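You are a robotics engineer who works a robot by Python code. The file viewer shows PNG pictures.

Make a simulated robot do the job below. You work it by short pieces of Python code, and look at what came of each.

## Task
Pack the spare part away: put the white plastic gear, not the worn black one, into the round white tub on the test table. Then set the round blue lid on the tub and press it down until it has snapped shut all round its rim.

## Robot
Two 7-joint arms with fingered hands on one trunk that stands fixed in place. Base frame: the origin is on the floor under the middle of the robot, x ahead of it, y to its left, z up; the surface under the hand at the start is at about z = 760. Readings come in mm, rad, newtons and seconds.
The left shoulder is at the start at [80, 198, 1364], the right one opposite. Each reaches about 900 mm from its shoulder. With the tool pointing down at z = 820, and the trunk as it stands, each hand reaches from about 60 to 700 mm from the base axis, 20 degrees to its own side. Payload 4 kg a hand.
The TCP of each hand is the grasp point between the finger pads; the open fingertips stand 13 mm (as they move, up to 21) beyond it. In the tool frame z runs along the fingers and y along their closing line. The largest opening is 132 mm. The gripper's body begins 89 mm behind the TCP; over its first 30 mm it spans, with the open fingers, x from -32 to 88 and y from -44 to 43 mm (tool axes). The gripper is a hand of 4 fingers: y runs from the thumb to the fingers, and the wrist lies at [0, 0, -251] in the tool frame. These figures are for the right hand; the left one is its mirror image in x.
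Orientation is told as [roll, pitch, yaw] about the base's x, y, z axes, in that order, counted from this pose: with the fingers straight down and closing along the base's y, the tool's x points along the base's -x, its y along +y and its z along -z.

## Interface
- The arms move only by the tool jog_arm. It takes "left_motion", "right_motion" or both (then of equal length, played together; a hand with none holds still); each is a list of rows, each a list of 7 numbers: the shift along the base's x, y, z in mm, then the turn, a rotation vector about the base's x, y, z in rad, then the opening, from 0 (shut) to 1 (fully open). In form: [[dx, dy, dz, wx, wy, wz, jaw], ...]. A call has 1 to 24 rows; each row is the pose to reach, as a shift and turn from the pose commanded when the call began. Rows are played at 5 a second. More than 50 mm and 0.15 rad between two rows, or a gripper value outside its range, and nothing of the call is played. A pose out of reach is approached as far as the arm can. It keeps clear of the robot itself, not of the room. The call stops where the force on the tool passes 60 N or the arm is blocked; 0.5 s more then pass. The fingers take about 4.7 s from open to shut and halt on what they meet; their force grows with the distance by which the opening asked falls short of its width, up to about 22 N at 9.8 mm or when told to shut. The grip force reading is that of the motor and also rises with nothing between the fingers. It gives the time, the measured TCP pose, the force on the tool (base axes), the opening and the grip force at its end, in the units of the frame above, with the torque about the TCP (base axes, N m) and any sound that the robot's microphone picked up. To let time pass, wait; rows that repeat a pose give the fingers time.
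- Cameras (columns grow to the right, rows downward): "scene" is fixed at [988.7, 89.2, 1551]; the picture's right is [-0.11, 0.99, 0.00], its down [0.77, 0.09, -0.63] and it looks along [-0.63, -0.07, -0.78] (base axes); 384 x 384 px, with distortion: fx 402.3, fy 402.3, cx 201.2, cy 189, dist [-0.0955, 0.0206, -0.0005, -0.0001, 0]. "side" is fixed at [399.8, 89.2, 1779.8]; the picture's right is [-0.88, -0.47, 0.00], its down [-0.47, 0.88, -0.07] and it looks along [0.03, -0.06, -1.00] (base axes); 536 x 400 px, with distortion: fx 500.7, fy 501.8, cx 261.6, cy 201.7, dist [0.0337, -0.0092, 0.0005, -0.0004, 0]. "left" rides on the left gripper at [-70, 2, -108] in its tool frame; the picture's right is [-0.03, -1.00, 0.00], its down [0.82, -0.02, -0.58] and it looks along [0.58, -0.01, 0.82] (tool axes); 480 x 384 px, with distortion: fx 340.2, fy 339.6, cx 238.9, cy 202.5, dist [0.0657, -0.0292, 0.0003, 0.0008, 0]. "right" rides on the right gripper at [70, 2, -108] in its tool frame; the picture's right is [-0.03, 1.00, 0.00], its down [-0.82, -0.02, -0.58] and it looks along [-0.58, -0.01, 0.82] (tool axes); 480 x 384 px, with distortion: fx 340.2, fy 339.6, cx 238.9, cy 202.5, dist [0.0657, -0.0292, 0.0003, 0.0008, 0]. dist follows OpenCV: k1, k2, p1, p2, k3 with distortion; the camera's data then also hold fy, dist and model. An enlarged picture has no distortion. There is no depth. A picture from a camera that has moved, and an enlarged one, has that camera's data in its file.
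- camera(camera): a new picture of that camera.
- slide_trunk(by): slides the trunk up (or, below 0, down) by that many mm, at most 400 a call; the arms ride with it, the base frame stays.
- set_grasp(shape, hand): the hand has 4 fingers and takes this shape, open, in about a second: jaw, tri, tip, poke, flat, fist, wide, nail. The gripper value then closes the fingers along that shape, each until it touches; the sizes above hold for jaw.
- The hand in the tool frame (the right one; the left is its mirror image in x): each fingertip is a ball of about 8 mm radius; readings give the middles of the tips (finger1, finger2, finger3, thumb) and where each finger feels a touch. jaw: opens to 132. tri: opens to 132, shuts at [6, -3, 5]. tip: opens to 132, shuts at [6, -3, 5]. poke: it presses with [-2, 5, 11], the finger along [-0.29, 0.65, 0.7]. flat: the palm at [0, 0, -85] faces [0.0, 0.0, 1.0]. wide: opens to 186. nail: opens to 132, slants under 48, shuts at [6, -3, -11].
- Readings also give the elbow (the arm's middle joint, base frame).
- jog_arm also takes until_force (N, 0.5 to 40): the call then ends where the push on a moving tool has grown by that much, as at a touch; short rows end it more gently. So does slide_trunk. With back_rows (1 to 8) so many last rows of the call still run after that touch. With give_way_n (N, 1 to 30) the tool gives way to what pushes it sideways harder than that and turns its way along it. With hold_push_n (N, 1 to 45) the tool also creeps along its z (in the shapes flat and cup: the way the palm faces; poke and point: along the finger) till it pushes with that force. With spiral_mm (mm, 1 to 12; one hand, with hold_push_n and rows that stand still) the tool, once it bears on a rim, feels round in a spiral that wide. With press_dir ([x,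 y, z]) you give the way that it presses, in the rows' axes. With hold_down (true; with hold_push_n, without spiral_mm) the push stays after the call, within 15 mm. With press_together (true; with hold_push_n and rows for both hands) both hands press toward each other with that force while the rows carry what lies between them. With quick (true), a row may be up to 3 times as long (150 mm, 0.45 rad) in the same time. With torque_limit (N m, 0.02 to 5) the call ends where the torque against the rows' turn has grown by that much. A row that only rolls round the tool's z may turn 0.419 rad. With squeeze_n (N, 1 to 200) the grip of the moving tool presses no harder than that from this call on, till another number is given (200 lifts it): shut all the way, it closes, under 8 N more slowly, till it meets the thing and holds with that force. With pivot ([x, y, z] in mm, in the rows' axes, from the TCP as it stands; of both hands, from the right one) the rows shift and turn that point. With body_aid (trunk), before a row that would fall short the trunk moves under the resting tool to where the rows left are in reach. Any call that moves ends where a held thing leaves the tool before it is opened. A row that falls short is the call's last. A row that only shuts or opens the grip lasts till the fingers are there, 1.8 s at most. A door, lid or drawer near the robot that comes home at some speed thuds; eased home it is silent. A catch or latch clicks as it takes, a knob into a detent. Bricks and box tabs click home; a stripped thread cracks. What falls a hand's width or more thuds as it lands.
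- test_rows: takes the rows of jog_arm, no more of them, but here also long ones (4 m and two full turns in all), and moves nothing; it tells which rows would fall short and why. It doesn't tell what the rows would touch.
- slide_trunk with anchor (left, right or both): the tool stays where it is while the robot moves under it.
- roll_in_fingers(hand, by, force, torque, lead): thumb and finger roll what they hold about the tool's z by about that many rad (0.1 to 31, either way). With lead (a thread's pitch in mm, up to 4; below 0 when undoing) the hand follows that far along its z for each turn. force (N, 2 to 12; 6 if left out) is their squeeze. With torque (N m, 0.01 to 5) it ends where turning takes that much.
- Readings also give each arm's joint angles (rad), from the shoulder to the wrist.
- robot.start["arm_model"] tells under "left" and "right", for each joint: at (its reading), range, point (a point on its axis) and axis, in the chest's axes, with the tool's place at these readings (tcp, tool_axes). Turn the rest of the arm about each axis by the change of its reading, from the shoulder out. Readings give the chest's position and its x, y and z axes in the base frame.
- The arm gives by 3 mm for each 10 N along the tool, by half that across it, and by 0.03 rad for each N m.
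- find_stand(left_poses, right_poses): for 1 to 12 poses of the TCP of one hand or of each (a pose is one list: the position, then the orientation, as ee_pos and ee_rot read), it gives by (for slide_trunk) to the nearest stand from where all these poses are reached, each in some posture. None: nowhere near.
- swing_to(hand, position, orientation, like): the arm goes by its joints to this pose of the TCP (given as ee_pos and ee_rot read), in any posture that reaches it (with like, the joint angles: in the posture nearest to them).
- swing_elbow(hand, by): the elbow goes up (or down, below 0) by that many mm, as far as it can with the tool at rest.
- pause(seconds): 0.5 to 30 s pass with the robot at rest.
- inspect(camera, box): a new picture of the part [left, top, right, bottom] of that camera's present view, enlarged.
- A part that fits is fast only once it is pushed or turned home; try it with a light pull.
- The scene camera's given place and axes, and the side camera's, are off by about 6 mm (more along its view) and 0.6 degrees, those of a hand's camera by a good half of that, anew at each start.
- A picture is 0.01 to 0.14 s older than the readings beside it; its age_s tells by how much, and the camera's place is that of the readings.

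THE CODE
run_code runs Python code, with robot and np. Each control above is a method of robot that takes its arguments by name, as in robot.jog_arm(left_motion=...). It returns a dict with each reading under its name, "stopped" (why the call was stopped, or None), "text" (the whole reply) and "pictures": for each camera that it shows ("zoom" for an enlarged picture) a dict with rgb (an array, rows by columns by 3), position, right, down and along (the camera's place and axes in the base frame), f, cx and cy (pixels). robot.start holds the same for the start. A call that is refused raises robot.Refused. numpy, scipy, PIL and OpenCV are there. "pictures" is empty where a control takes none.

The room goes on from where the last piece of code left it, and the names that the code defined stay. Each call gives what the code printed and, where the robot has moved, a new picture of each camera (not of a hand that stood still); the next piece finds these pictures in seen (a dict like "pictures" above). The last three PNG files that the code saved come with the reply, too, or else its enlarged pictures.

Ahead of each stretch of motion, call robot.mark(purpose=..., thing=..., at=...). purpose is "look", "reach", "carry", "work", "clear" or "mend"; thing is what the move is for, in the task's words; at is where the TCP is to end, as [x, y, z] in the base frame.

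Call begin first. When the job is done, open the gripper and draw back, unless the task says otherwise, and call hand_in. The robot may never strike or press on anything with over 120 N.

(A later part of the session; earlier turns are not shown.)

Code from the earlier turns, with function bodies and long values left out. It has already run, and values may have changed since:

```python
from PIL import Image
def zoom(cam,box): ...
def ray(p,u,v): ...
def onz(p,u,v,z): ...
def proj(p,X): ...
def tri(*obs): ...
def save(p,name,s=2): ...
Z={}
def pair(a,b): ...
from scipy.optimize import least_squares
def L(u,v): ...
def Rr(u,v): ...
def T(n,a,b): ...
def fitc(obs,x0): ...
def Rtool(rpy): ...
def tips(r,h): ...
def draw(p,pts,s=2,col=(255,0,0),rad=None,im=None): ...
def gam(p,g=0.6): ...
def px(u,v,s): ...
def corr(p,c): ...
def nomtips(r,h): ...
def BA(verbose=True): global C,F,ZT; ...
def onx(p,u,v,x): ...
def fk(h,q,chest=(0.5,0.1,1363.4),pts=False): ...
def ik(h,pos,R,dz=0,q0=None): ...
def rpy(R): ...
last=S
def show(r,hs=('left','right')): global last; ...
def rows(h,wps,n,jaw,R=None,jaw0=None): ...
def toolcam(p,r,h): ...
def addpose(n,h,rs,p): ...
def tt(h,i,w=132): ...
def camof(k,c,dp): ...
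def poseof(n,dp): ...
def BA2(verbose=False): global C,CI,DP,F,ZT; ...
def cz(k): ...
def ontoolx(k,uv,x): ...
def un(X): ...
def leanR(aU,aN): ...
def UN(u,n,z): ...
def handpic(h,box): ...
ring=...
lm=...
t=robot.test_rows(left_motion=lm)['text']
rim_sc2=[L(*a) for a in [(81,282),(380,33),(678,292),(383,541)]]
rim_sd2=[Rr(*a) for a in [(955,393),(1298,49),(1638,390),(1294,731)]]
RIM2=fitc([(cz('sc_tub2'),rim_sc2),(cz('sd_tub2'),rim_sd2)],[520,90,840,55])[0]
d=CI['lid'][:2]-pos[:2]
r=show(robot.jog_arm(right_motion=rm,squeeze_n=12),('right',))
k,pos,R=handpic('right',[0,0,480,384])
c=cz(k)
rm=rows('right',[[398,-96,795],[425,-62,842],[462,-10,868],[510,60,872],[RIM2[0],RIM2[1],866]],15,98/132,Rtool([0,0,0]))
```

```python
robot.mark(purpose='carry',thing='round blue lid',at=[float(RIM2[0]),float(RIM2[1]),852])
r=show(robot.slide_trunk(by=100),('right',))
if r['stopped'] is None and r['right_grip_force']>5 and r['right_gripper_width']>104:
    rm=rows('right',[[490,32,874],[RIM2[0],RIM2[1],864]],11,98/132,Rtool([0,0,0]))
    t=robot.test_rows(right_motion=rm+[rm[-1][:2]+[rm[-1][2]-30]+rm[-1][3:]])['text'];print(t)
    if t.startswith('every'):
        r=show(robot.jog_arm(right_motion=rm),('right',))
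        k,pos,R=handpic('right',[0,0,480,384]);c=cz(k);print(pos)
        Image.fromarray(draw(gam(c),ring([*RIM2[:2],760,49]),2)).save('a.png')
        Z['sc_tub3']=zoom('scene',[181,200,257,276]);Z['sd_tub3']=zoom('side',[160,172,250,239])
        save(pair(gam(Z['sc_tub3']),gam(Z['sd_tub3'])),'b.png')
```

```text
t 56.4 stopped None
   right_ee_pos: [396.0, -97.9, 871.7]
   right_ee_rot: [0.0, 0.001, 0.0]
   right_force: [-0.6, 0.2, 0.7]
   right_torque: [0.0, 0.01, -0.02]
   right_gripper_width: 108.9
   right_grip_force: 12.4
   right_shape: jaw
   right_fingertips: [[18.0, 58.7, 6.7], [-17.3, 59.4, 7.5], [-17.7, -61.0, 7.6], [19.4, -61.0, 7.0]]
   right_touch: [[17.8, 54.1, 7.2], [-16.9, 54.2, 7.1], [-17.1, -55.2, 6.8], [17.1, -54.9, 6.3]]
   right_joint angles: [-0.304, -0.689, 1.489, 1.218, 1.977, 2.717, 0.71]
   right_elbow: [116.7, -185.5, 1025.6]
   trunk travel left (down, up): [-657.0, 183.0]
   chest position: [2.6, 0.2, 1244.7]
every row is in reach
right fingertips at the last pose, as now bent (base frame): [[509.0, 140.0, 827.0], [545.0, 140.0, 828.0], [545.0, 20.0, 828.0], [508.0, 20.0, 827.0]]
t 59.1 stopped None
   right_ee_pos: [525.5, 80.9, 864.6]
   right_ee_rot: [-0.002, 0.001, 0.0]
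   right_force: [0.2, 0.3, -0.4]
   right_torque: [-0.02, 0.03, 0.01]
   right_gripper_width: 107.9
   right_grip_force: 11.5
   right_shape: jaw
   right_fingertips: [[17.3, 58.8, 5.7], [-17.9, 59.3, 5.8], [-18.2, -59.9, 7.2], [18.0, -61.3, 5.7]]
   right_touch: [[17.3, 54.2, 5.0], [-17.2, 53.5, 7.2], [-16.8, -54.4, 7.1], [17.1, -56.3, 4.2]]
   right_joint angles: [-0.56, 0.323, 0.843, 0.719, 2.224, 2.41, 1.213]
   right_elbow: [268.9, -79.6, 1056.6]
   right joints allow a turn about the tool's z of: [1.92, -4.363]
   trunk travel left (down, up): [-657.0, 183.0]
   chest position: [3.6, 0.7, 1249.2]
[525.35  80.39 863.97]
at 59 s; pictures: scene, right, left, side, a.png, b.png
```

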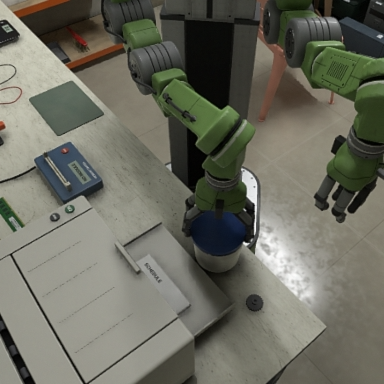

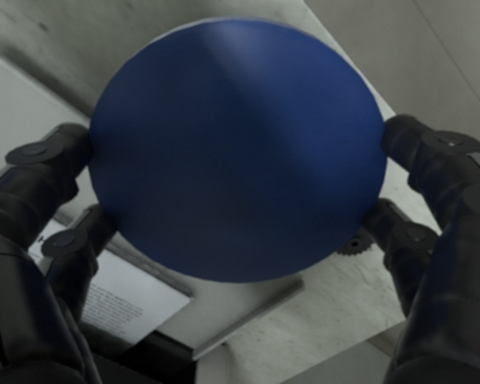

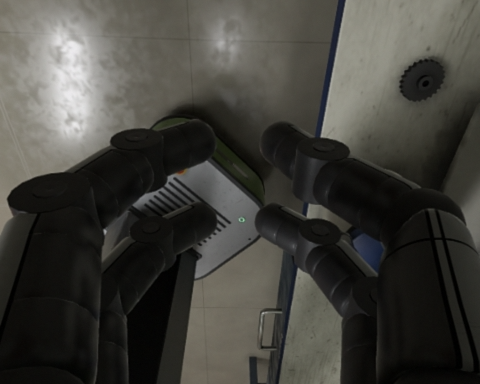

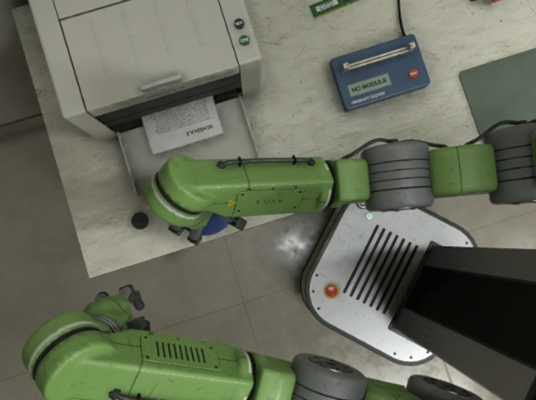

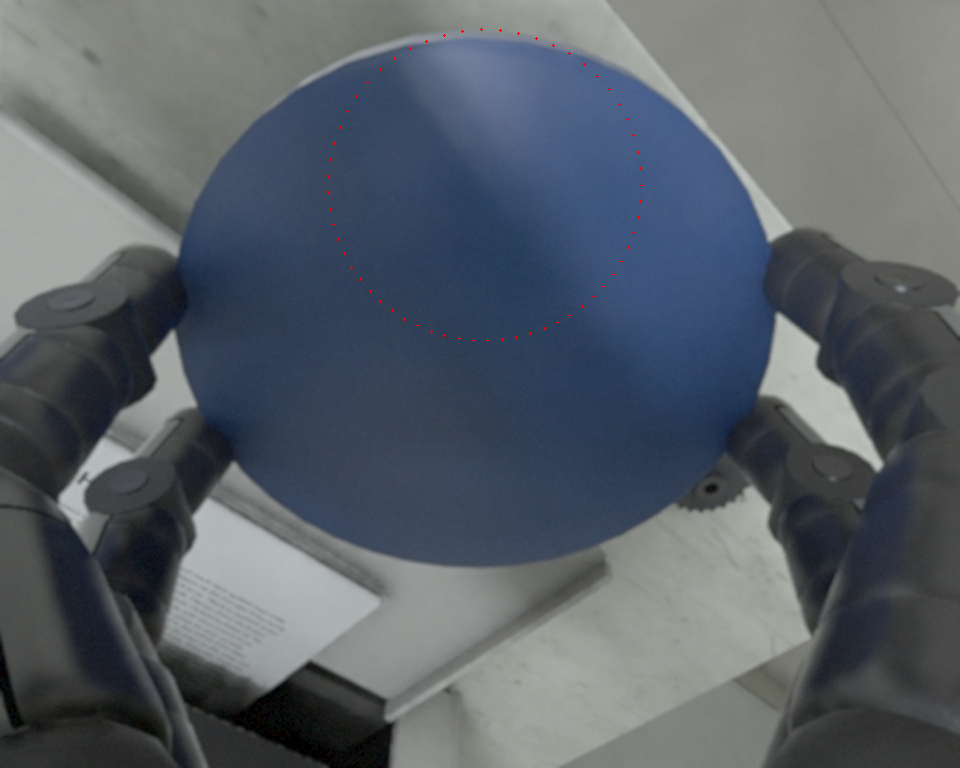

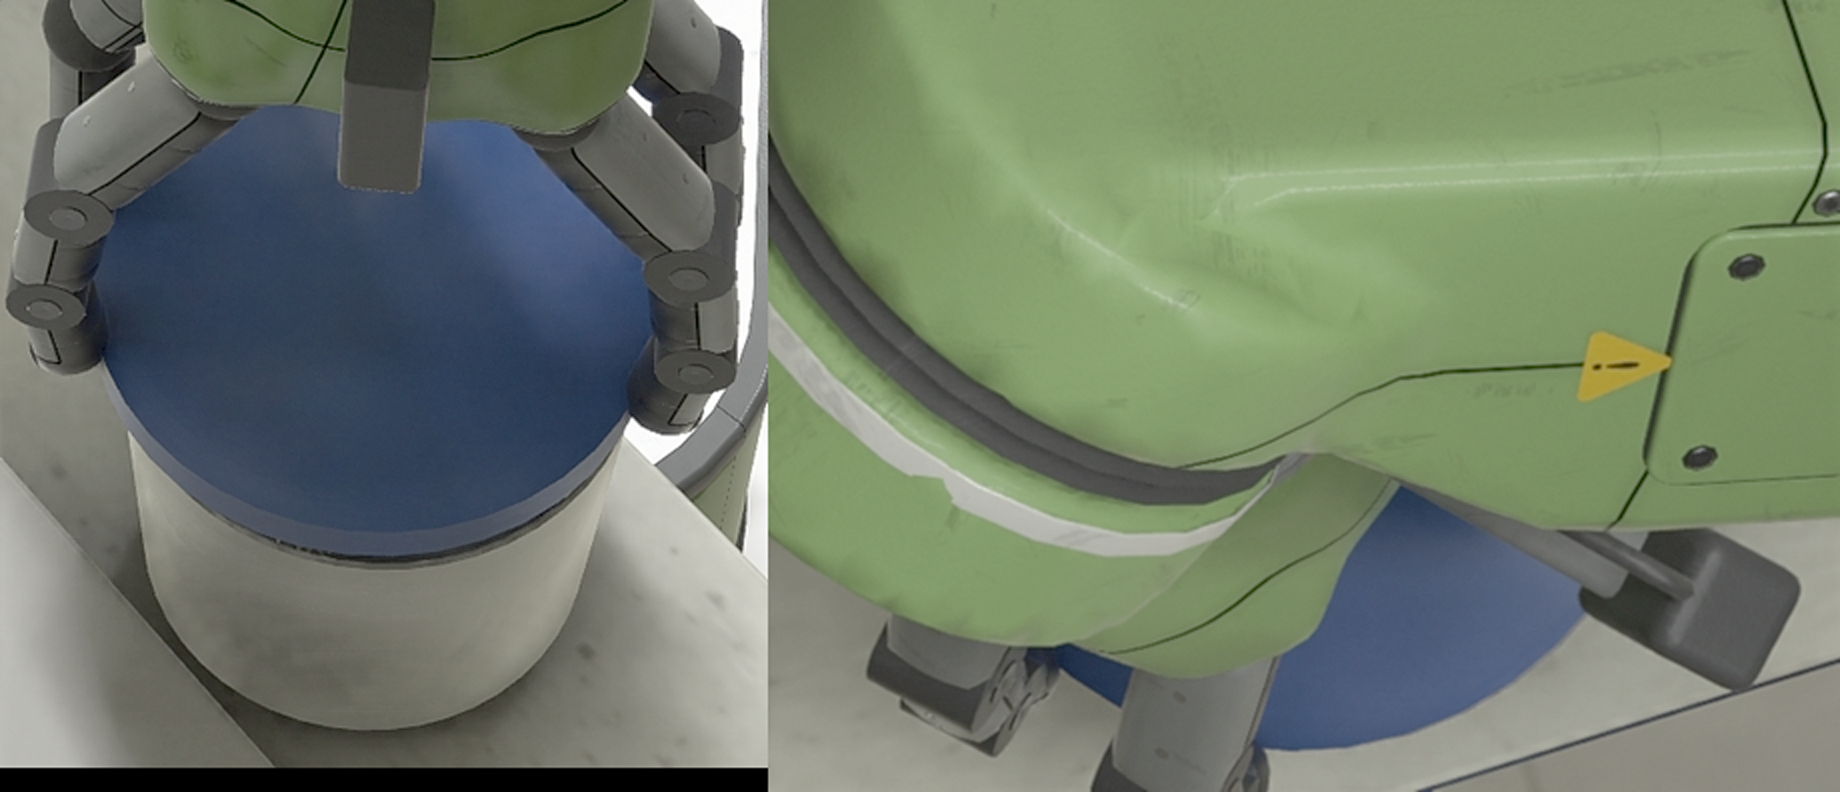

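```python
from scipy.ndimage import map_coordinates,gaussian_filter
def edgepts(c,ci,angs,chan,sign=-1,span=3.5):
    im=gaussian_filter(chan(c['rgb'].astype(float)),.8);out=[]
    for a in np.radians(angs):
        rr=np.linspace(ci[3]-span,ci[3]+span,71)
        X=np.stack([ci[0]+rr*np.cos(a),ci[1]+rr*np.sin(a),0*rr+ci[2]],1);q=proj(c,X)
        v=map_coordinates(im,[q[:,1],q[:,0]],order=3);g=sign*np.gradient(v);i=g.argmax();out.append(tuple(q[i]))
    return out
lum=lambda a:a.mean(2);red=lambda a:a[...,0]
g0=[pos[0]-.6,pos[1]-.9,pos[2]-5,57.7]
sdp=[Rr(*a) for a in [(1585,622),(1500,693),(1400,737),(1300,749),(1260,747),(1120,706),(1062,672)]]
scp=[L(*a) for a in [(380,531),(250,503),(500,512),(600,440),(130,410)]]
x0,e=fitc([(cz('sc_tub3'),scp),(cz('sd_tub3'),sdp)],g0);print(g0,x0,e)
ang=lambda c,p,z:np.degrees(np.arctan2(*(onz(c,*p,z)[:2]-x0[:2])[::-1]))
print([round(ang(cz('sd_tub3'),p,x0[2])) for p in sdp],[round(ang(cz('sc_tub3'),p,x0[2])) for p in scp])
sdp2=edgepts(cz('sd_tub3'),x0,[80,83,86]+list(range(114,166,4)),red,1)
scp2=edgepts(cz('sc_tub3'),x0,list(range(-45,55,5)),red,1,2)
x1,e=fitc([(cz('sc_tub3'),scp2),(cz('sd_tub3'),sdp2)],g0);print(x1,e)
for nm,pts in (('sd_tub3',sdp2),('sc_tub3',scp2)):
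    Q=np.array([onz(cz(nm),*p,g0[2]) for p in pts])
    s=least_squares(lambda x:np.hypot(*(Q[:,:2]-x[:2]).T)-57.7,g0[:2],loss='soft_l1',f_scale=.3);print(nm,s.x,s.fun.std())
a=draw(gam(cz('sc_tub3')),ring(x1),2,im=draw(gam(cz('sc_tub3')),ring(RIM2),2,col=(0,255,0)));b=draw(gam(cz('sd_tub3')),ring(x1),2)
save(pair({'rgb':a},{'rgb':b}),'b.png',1)
```

```text
[np.float64(524.7459846169997), np.float64(79.49200207199931), np.float64(858.9671350034077), 57.7] [524.31  80.35 857.95  58.15] 0.3134442812256256
[167, 150, 133, 118, 112, 89, 79] [6, -20, 30, 56, -52]
[524.59  80.52 857.94  58.  ] 0.09251626874093703
sd_tub3 [524.33  80.74] 0.1320866348120508
sc_tub3 [525.51  80.57] 0.06528909471152178
at 59 s; pictures: b.png
```

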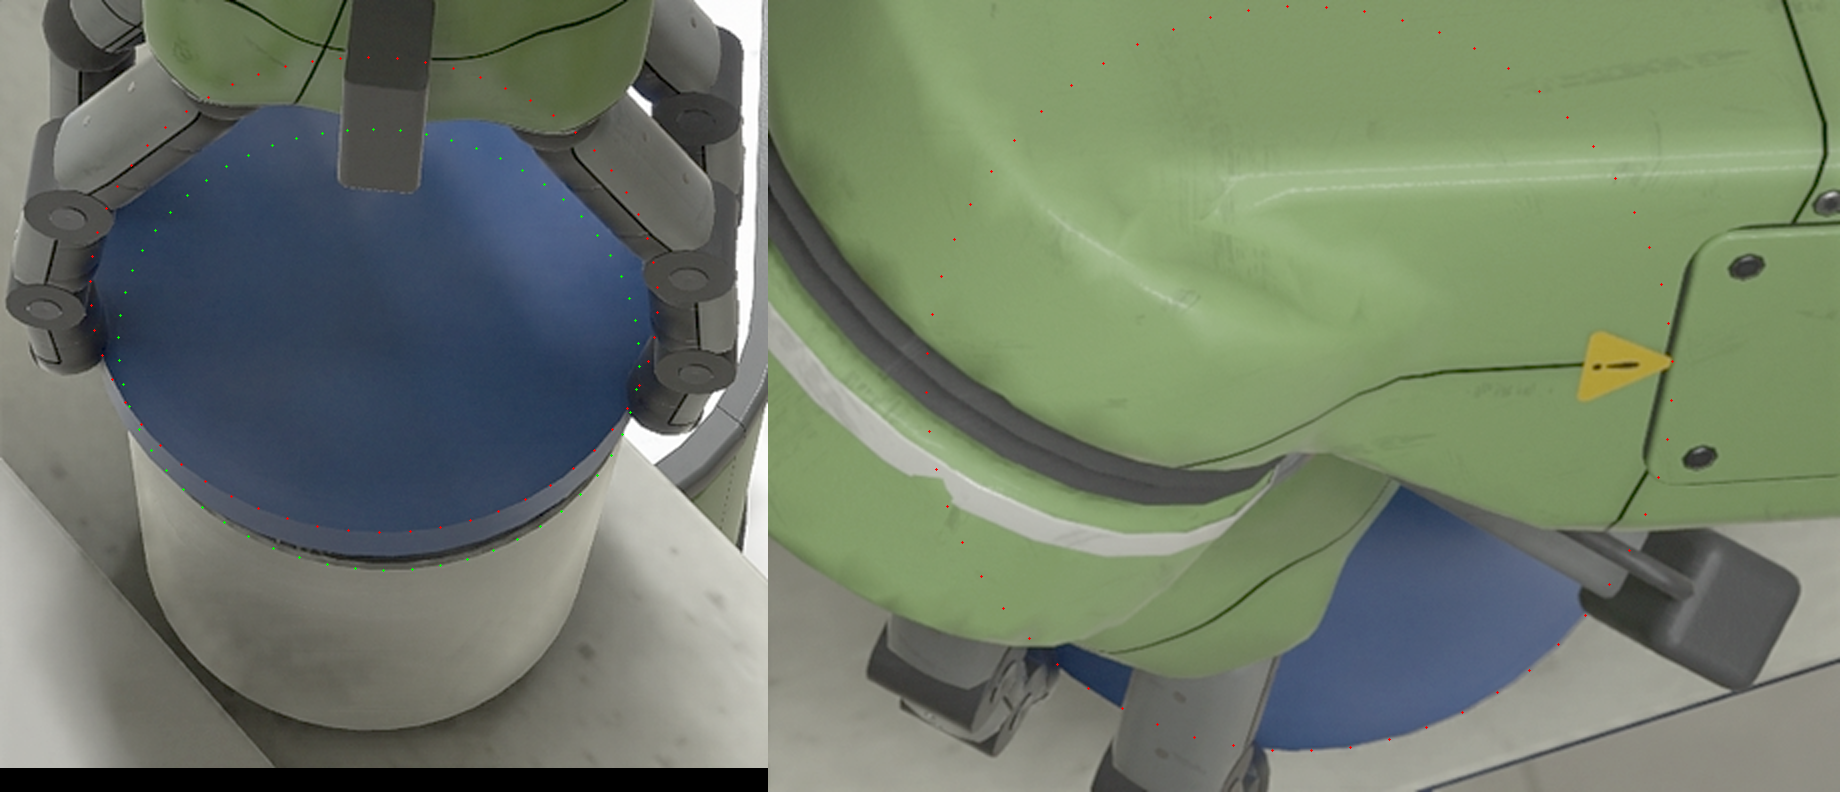

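```python
def lidfit(g):
    Z['sc_tub3']=zoom('scene',[181,200,257,276]);Z['sd_tub3']=zoom('side',[160,172,250,239])
    for it in range(2):
        a=edgepts(cz('sd_tub3'),g,[80,83,86]+list(range(118,162,4)),red,1)
        b=edgepts(cz('sc_tub3'),g,list(range(-45,55,5)),red,1,2)
        g,e=fitc([(cz('sc_tub3'),b),(cz('sd_tub3'),a)],g)
    a=draw(gam(cz('sc_tub3')),ring(g),2);b=draw(gam(cz('sd_tub3')),ring(g),2)
    save(pair({'rgb':a},{'rgb':b}),'b.png',1)
    print('lid',g,e);return g
d=np.r_[RIM2[:2]-x1[:2],-7]
rm=[[*map(float,d*a),0,0,0,98/132] for a in (.4,.8,1)]
r=show(robot.jog_arm(right_motion=rm,until_force=3),('right',))
x2=lidfit(x1+np.r_[d,0]);print(RIM2)
```

```text
t 60.9 stopped None
   right_ee_pos: [529.6, 82.3, 855.9]
   right_ee_rot: [0.0, 0.001, 0.0]
   right_force: [0.2, -0.1, -0.4]
   right_torque: [0.01, 0.03, 0.04]
   right_gripper_width: 107.9
   right_grip_force: 12.2
   right_shape: jaw
   right_fingertips: [[17.3, 58.8, 5.7], [-18.9, 58.4, 6.5], [-18.2, -59.9, 7.2], [18.0, -61.3, 5.7]]
   right_touch: [[17.6, 54.1, 5.8], [-17.1, 53.6, 7.4], [-17.6, -55.0, 6.6], [17.0, -54.3, 5.3]]
   right_joint angles: [-0.559, 0.344, 0.803, 0.721, 2.248, 2.377, 1.236]
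   right_elbow: [268.5, -79.1, 1056.4]
   right joints allow a turn about the tool's z of: [1.92, -4.363]
   trunk travel left (down, up): [-657.0, 183.0]
   chest position: [3.7, 0.7, 1249.2]
lid [528.79  81.74 850.5   58.  ] 0.06965823610426389
[526.38  82.43 839.85  54.04]
at 61 s; pictures: scene, right, side, b.png
```

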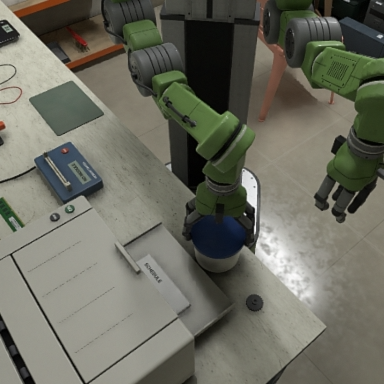

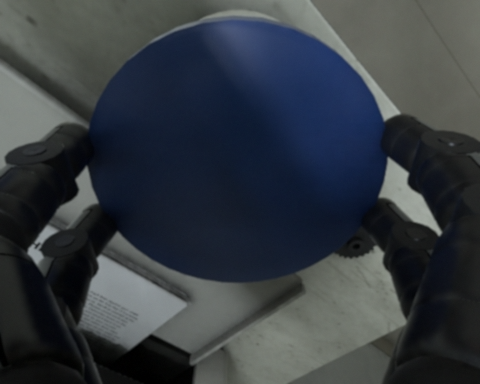

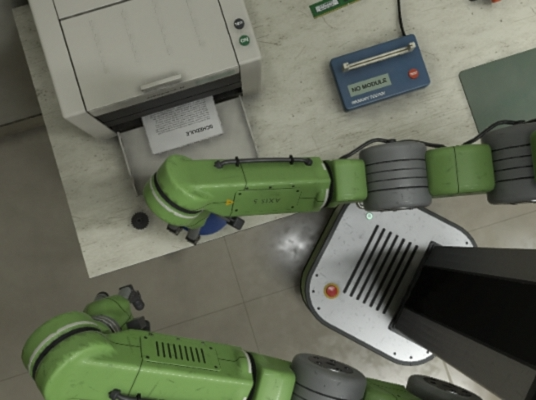

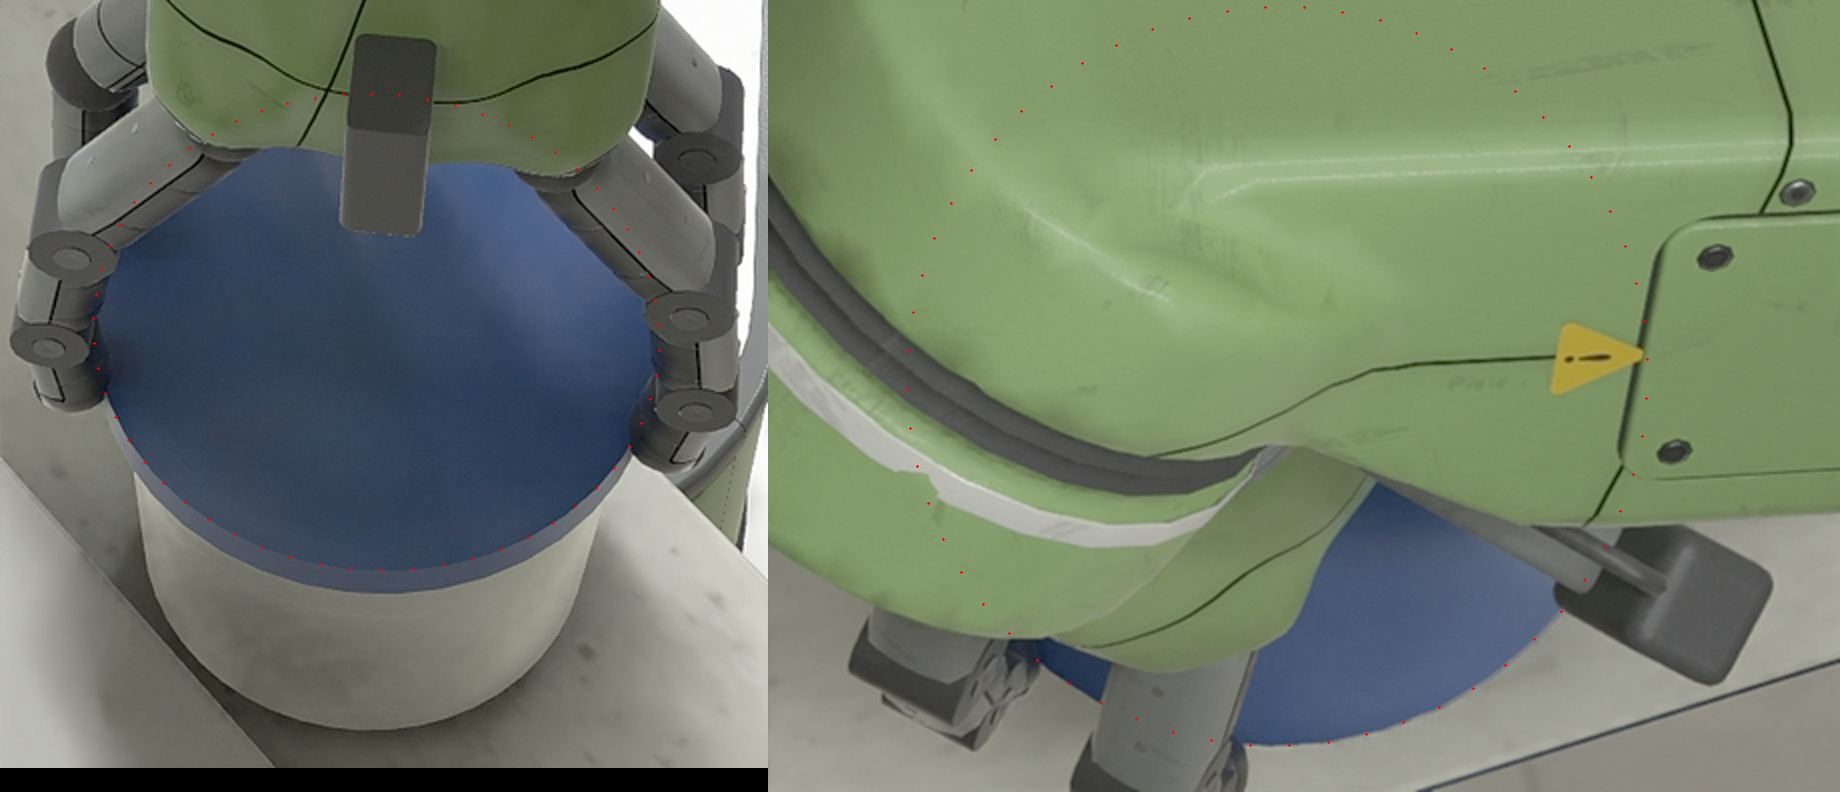

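```python
rm=[[-1.7,.6,z,0,0,0,98/132] for z in (0,-.7,-1.7,-2.9,-4.1,-5.3,-6.5,-7.7,-9)]
r=show(robot.jog_arm(right_motion=rm,until_force=4),('right',))
x3=lidfit(np.r_[np.array(r['right_ee_pos'])+[-.8,-.4,-6],58]);print(RIM2)
```

```text
t 63.2 stopped None
   right_ee_pos: [526.8, 85.0, 848.5]
   right_ee_rot: [-0.002, 0.001, 0.0]
   right_force: [1.2, -0.3, 0.2]
   right_torque: [-0.01, -0.02, -0.01]
   right_gripper_width: 107.9
   right_grip_force: 11.9
   right_shape: jaw
   right_fingertips: [[17.3, 58.8, 5.7], [-18.9, 58.4, 6.5], [-18.2, -59.9, 7.2], [18.0, -61.3, 5.7]]
   right_touch: [[18.3, 53.8, 5.4], [-17.0, 53.7, 7.5], [-17.3, -54.6, 7.5], [17.1, -55.3, 4.4]]
   right_joint angles: [-0.564, 0.339, 0.784, 0.735, 2.26, 2.358, 1.255]
   right_elbow: [269.9, -78.3, 1052.5]
   right joints allow a turn about the tool's z of: [1.92, -4.363]
   trunk travel left (down, up): [-657.0, 183.0]
   chest position: [3.7, 0.8, 1249.2]
lid [526.28  83.45 843.3   58.03] 0.06819982694237081
[526.38  82.43 839.85  54.04]
at 63 s; pictures: scene, right, side, b.png
```

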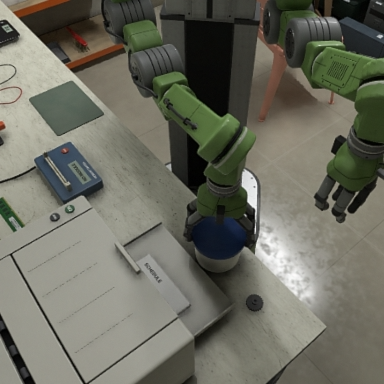

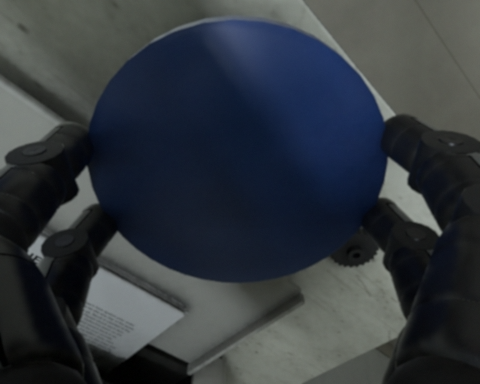

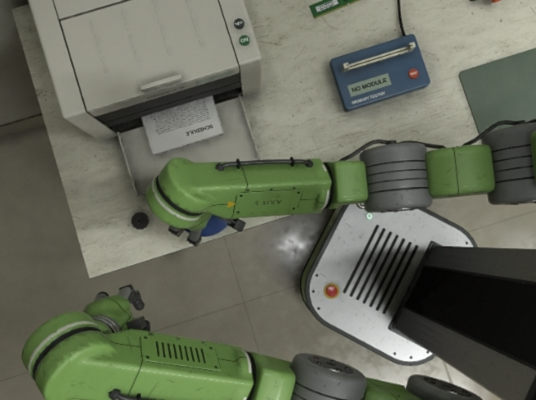

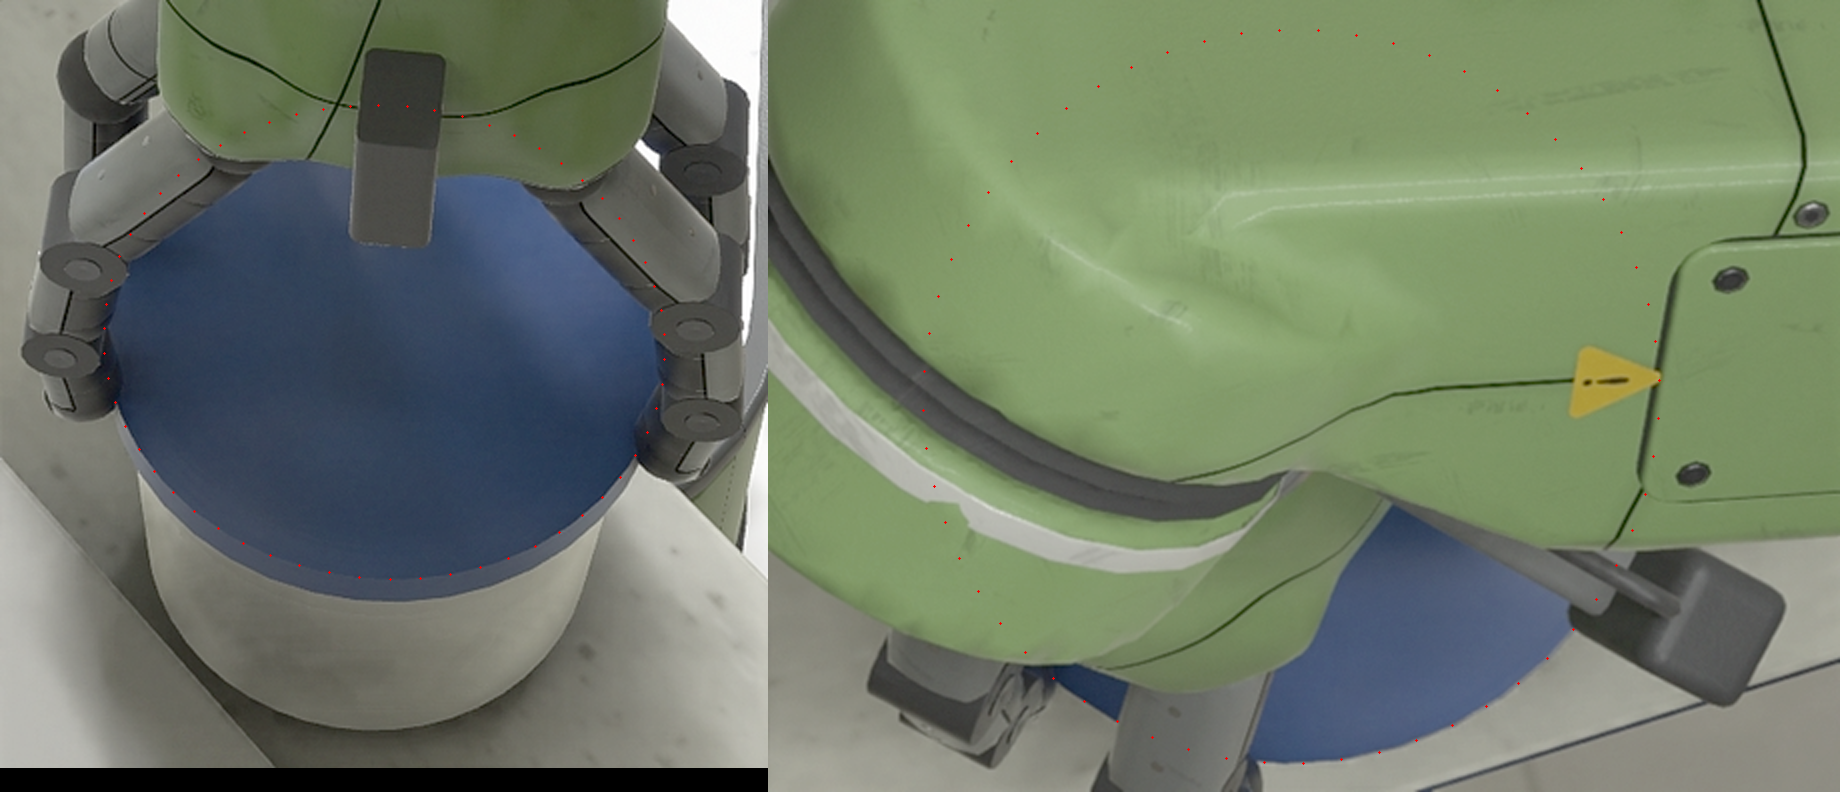

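```python
robot.mark(purpose='work',thing='round blue lid',at=[527,84,845])
rm=[[0,-.3,z,0,0,0,98/132] for z in (-1,-2,-3,-4,-5,-6,-7,-8)]
r=show(robot.jog_arm(right_motion=rm,until_force=8),('right',))
x4=lidfit(x3+[0,0,-1.5,0]);print(RIM2)
```

```text
t 65.3 stopped stopped in row 8 (right hand): the force on the tool changed by as much as was asked; the commanded pose now lies on the row's line, as far along as the tool got
   right_ee_pos: [526.3, 84.0, 848.2]
   right_ee_rot: [-0.002, -0.001, 0.0]
   right_force: [-1.1, 0.3, 2.0]
   right_torque: [-0.01, -0.02, 0.0]
   right_gripper_width: 108.0
   right_grip_force: 11.8
   right_shape: jaw
   right_fingertips: [[18.6, 60.4, 6.6], [-18.9, 58.4, 6.5], [-18.2, -59.9, 7.2], [18.1, -59.5, 5.8]]
   right_touch: [[16.9, 53.7, 5.2], [-17.1, 53.3, 7.0], [-17.0, -55.5, 6.7], [16.8, -54.3, 5.4]]
   right_joint angles: [-0.562, 0.339, 0.782, 0.737, 2.262, 2.356, 1.253]
   right_elbow: [271.0, -77.8, 1050.0]
   right joints allow a turn about the tool's z of: [1.92, -4.363]
   trunk travel left (down, up): [-658.0, 182.0]
   chest position: [3.5, 0.8, 1249.1]
   stopped in row 8 (right hand): the force on the tool changed by as much as was asked; the commanded pose now lies on the row's line, as far along as the tool got
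lid [527.02  82.9  843.26  58.02] 0.055219235615740256
[526.38  82.43 839.85  54.04]
at 65 s; pictures: scene, side, b.png
```

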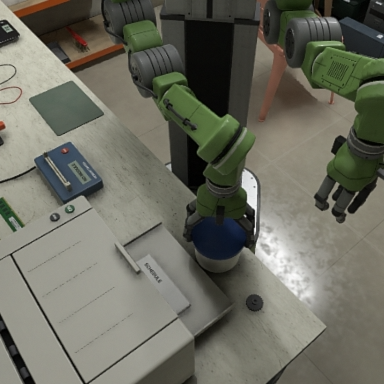

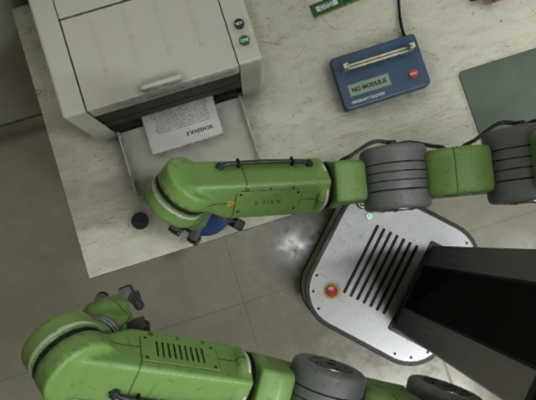

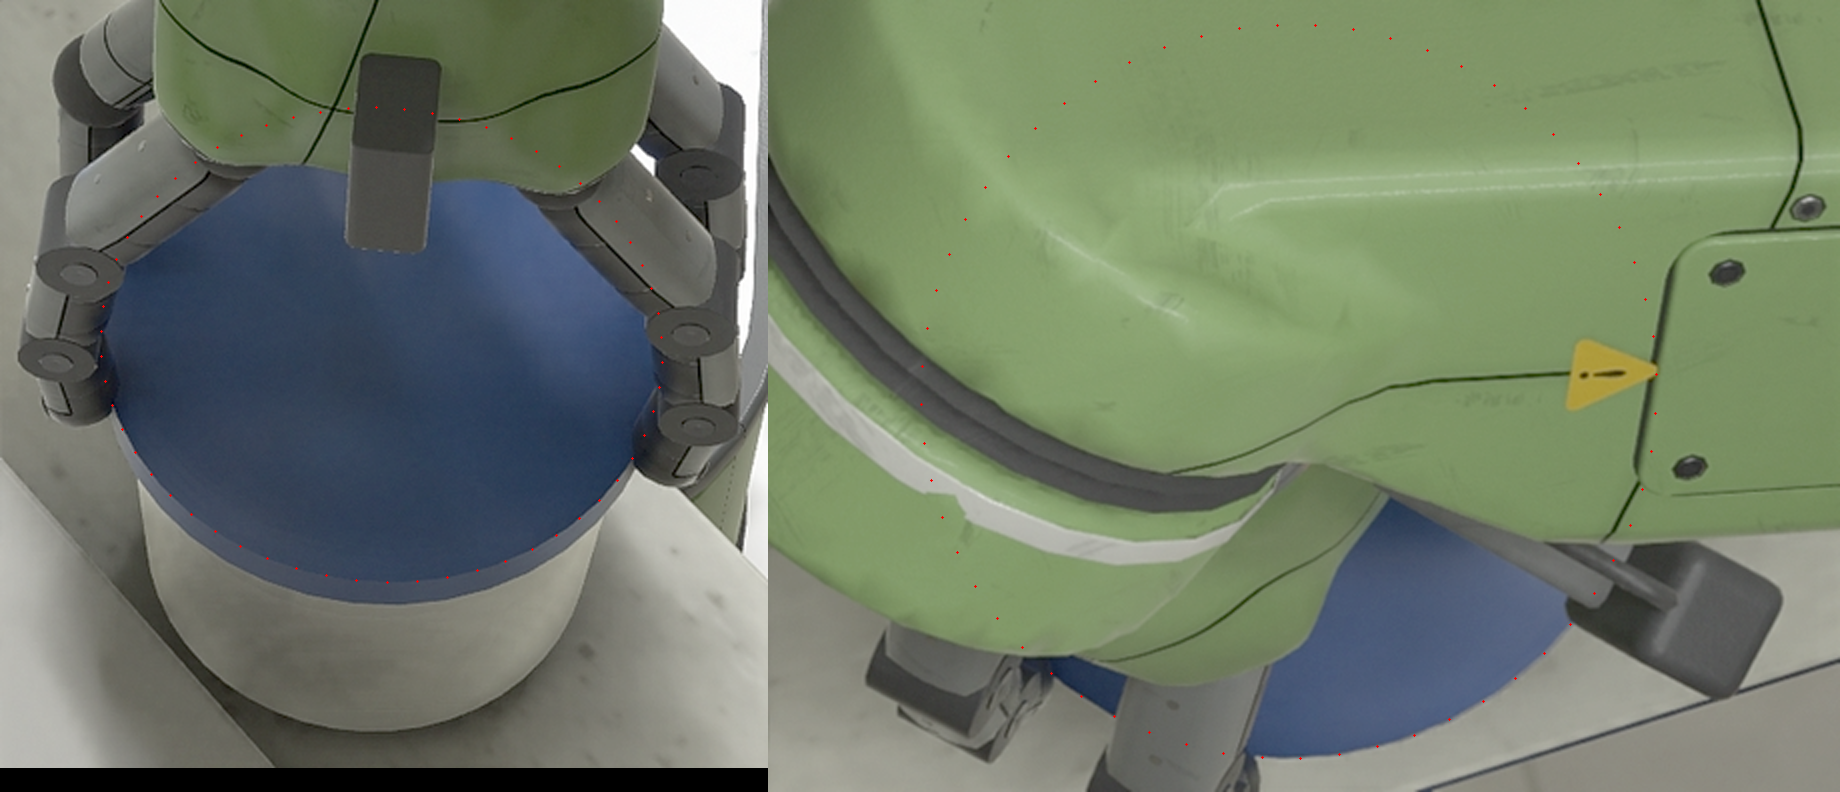

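```python
robot.mark(purpose='work',thing='round blue lid',at=[527,83,855])
rm=[[0,0,0,0,0,0,120/132],[0,-.3,5,0,0,0,120/132],[0,-.6,13,0,0,0,120/132],[0,-.8,18,0,0,0,110/132]]+[[0,-.8,z,0,0,0,w/132] for z,w in ((19,100),(18.5,90),(18,78),(17,78),(16,78),(15,78),(13,78))]
r=show(robot.jog_arm(right_motion=rm),('right',))
x5=lidfit(x4)
pre_sc=zoom('scene',[186,210,252,276])
k,pos,R=handpic('right',[0,0,480,384]);c=cz(k);print(pos)
Image.fromarray(draw(gam(c),ring(x4),2)).save('a.png')
```

```text
t 69.8 stopped None
   right_ee_pos: [526.9, 82.8, 859.7]
   right_ee_rot: [-0.002, 0.001, 0.0]
   right_force: [0.5, 0.1, 0.2]
   right_torque: [-0.01, 0.03, 0.02]
   right_gripper_width: 77.8
   right_grip_force: 0.2
   right_shape: jaw
   right_fingertips: [[17.4, 46.2, 4.5], [-17.6, 46.8, 5.7], [-18.0, -46.9, 5.9], [17.5, -47.5, 4.9]]
   right_joint angles: [-0.56, 0.339, 0.813, 0.726, 2.232, 2.398, 1.223]
   right_elbow: [268.5, -76.6, 1055.7]
   right joints allow a turn about the tool's z of: [1.92, -4.363]
   trunk travel left (down, up): [-658.0, 182.0]
   chest position: [3.7, 0.8, 1249.2]
   heard: snap
lid [526.37  81.92 843.12  57.98] 0.06734299720134658
[527.35  82.79 859.57]
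at 70 s; pictures: scene, right, side, b.png, a.png
```

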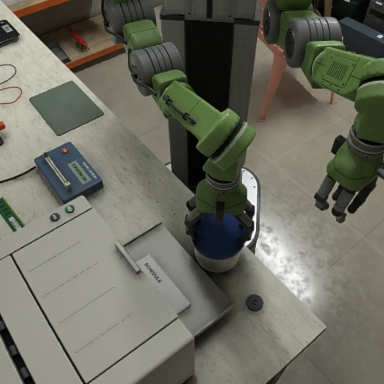

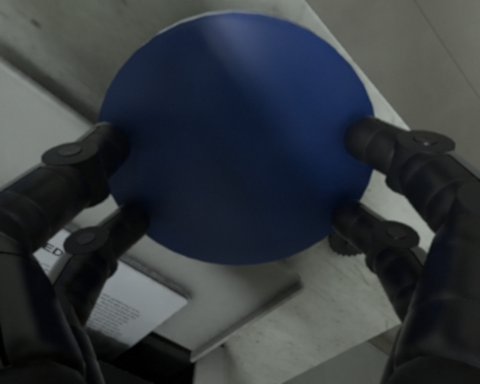

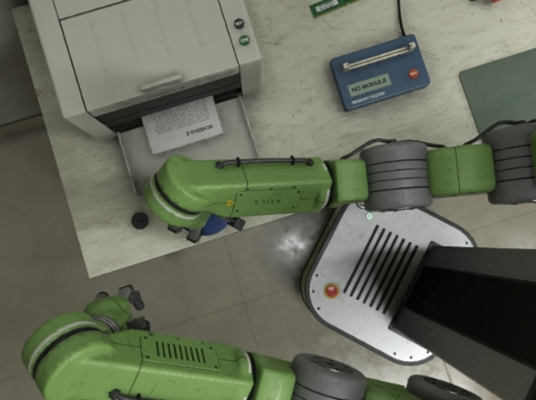

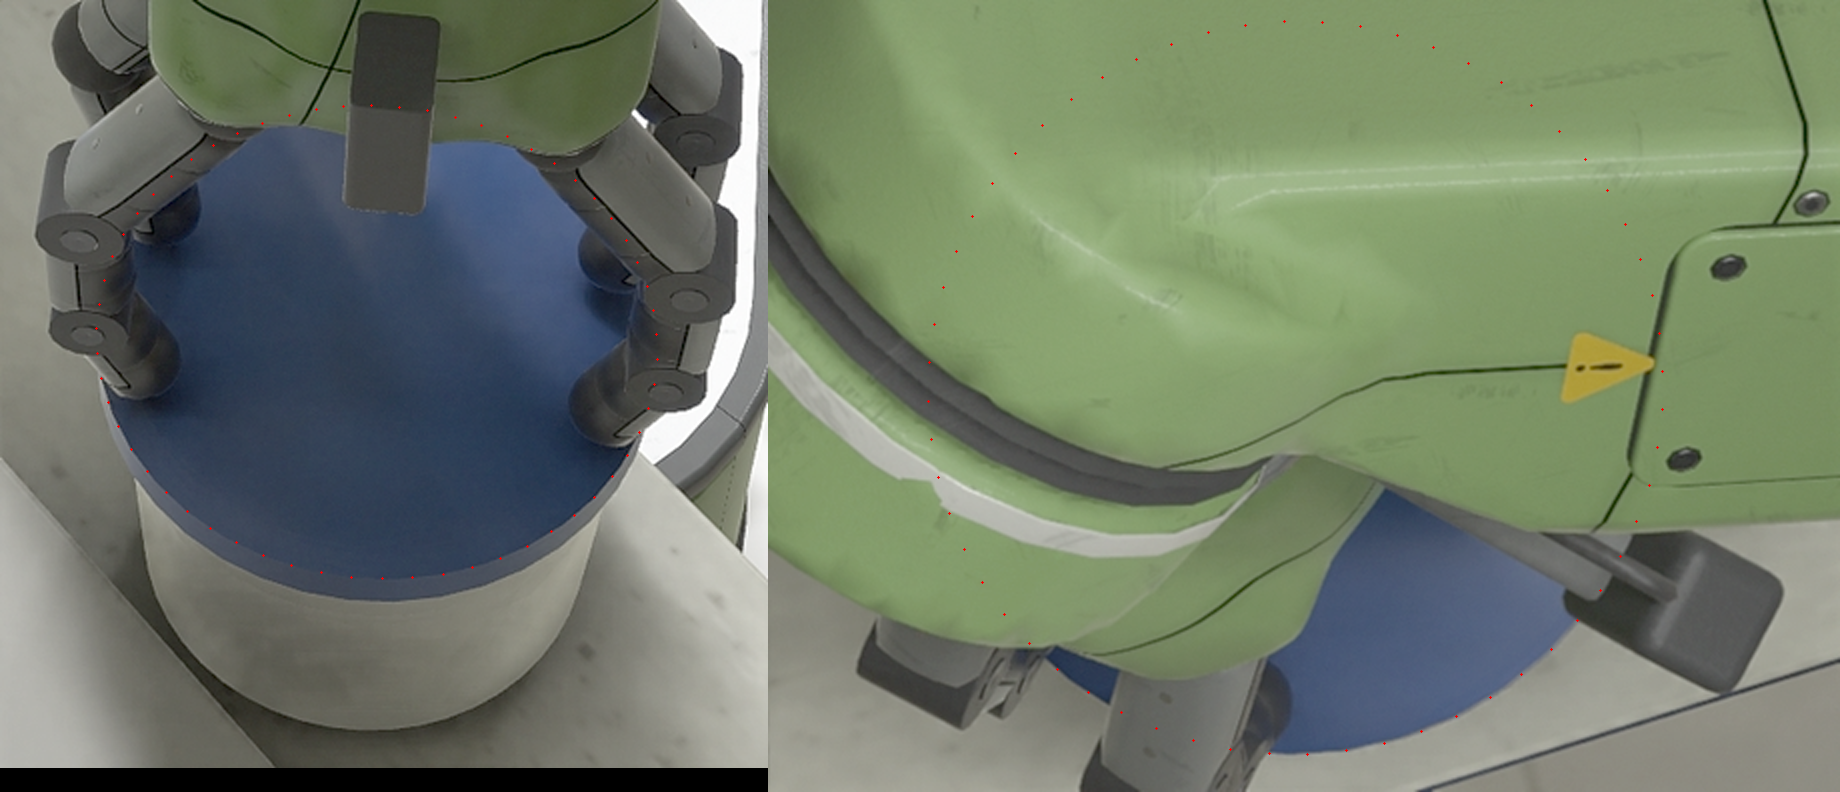

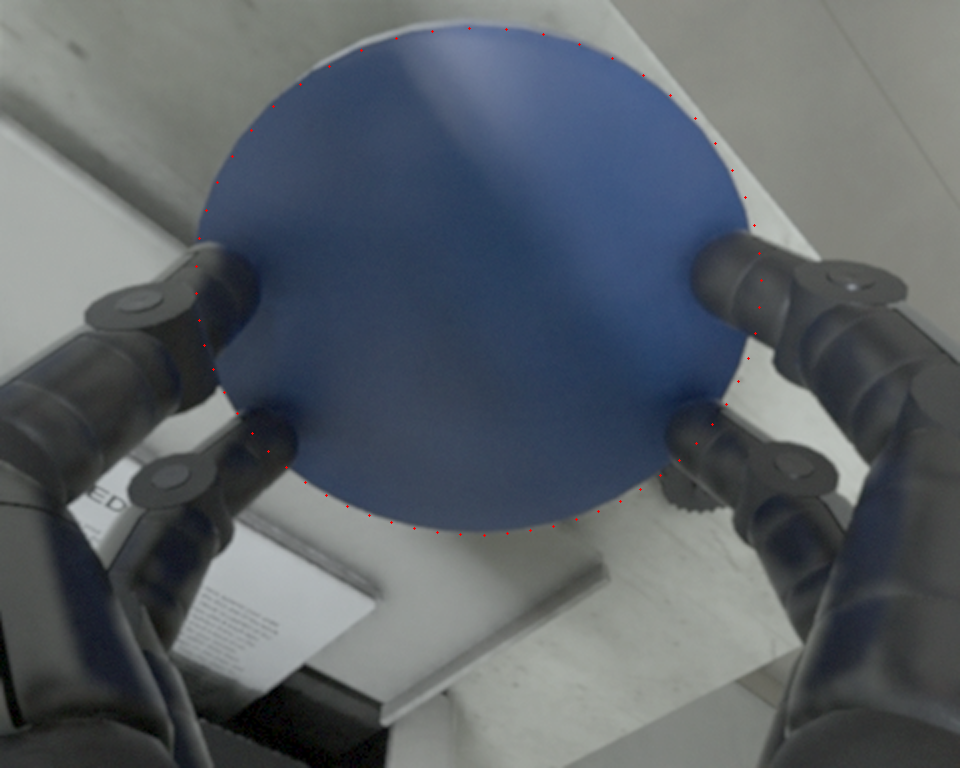

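```python
robot.mark(purpose='work',thing='round blue lid',at=[527,82,853])
rm=[[-.5,-.5,0,0,0,0,78/132]]*9
r=show(robot.jog_arm(right_motion=rm,hold_push_n=40),('right',))
x6=lidfit(x5-[0,0,.5,0])
k,pos,R=handpic('right',[0,0,480,384]);c=cz(k);print(pos)
Image.fromarray(draw(gam(c),ring(x6),2)).save('a.png')
```

```text
t 72.1 stopped None
   right_ee_pos: [529.6, 83.5, 857.4]
   right_ee_rot: [0.007, -0.012, -0.002]
   right_force: [-6.3, -3.9, 40.5]
   right_mean force: [-4.9, -3.03, 34.38]
   right_torque: [-0.16, 0.22, 0.02]
   right_gripper_width: 78.9
   right_grip_force: 0.0
   right_shape: jaw
   right_fingertips: [[18.6, 46.3, 4.2], [-18.2, 48.0, 5.8], [-17.7, -47.7, 5.4], [17.5, -47.5, 4.9]]
   right_touch: [[22.2, 48.2, 13.6], [-14.2, 51.0, 14.9], [-15.3, -48.8, 14.0], [22.1, -51.7, 12.5]]
   right_joint angles: [-0.56, 0.358, 0.773, 0.74, 2.258, 2.361, 1.248]
   right_elbow: [268.6, -78.1, 1049.8]
   right joints allow a turn about the tool's z of: [1.92, -4.363]
   trunk travel left (down, up): [-658.0, 182.0]
   chest position: [-2.3, -0.5, 1248.4]
lid [527.46  82.61 842.73  57.98] 0.07644921096283204
[528.54  83.51 857.57]
at 72 s; pictures: scene, left, side, b.png, a.png
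```

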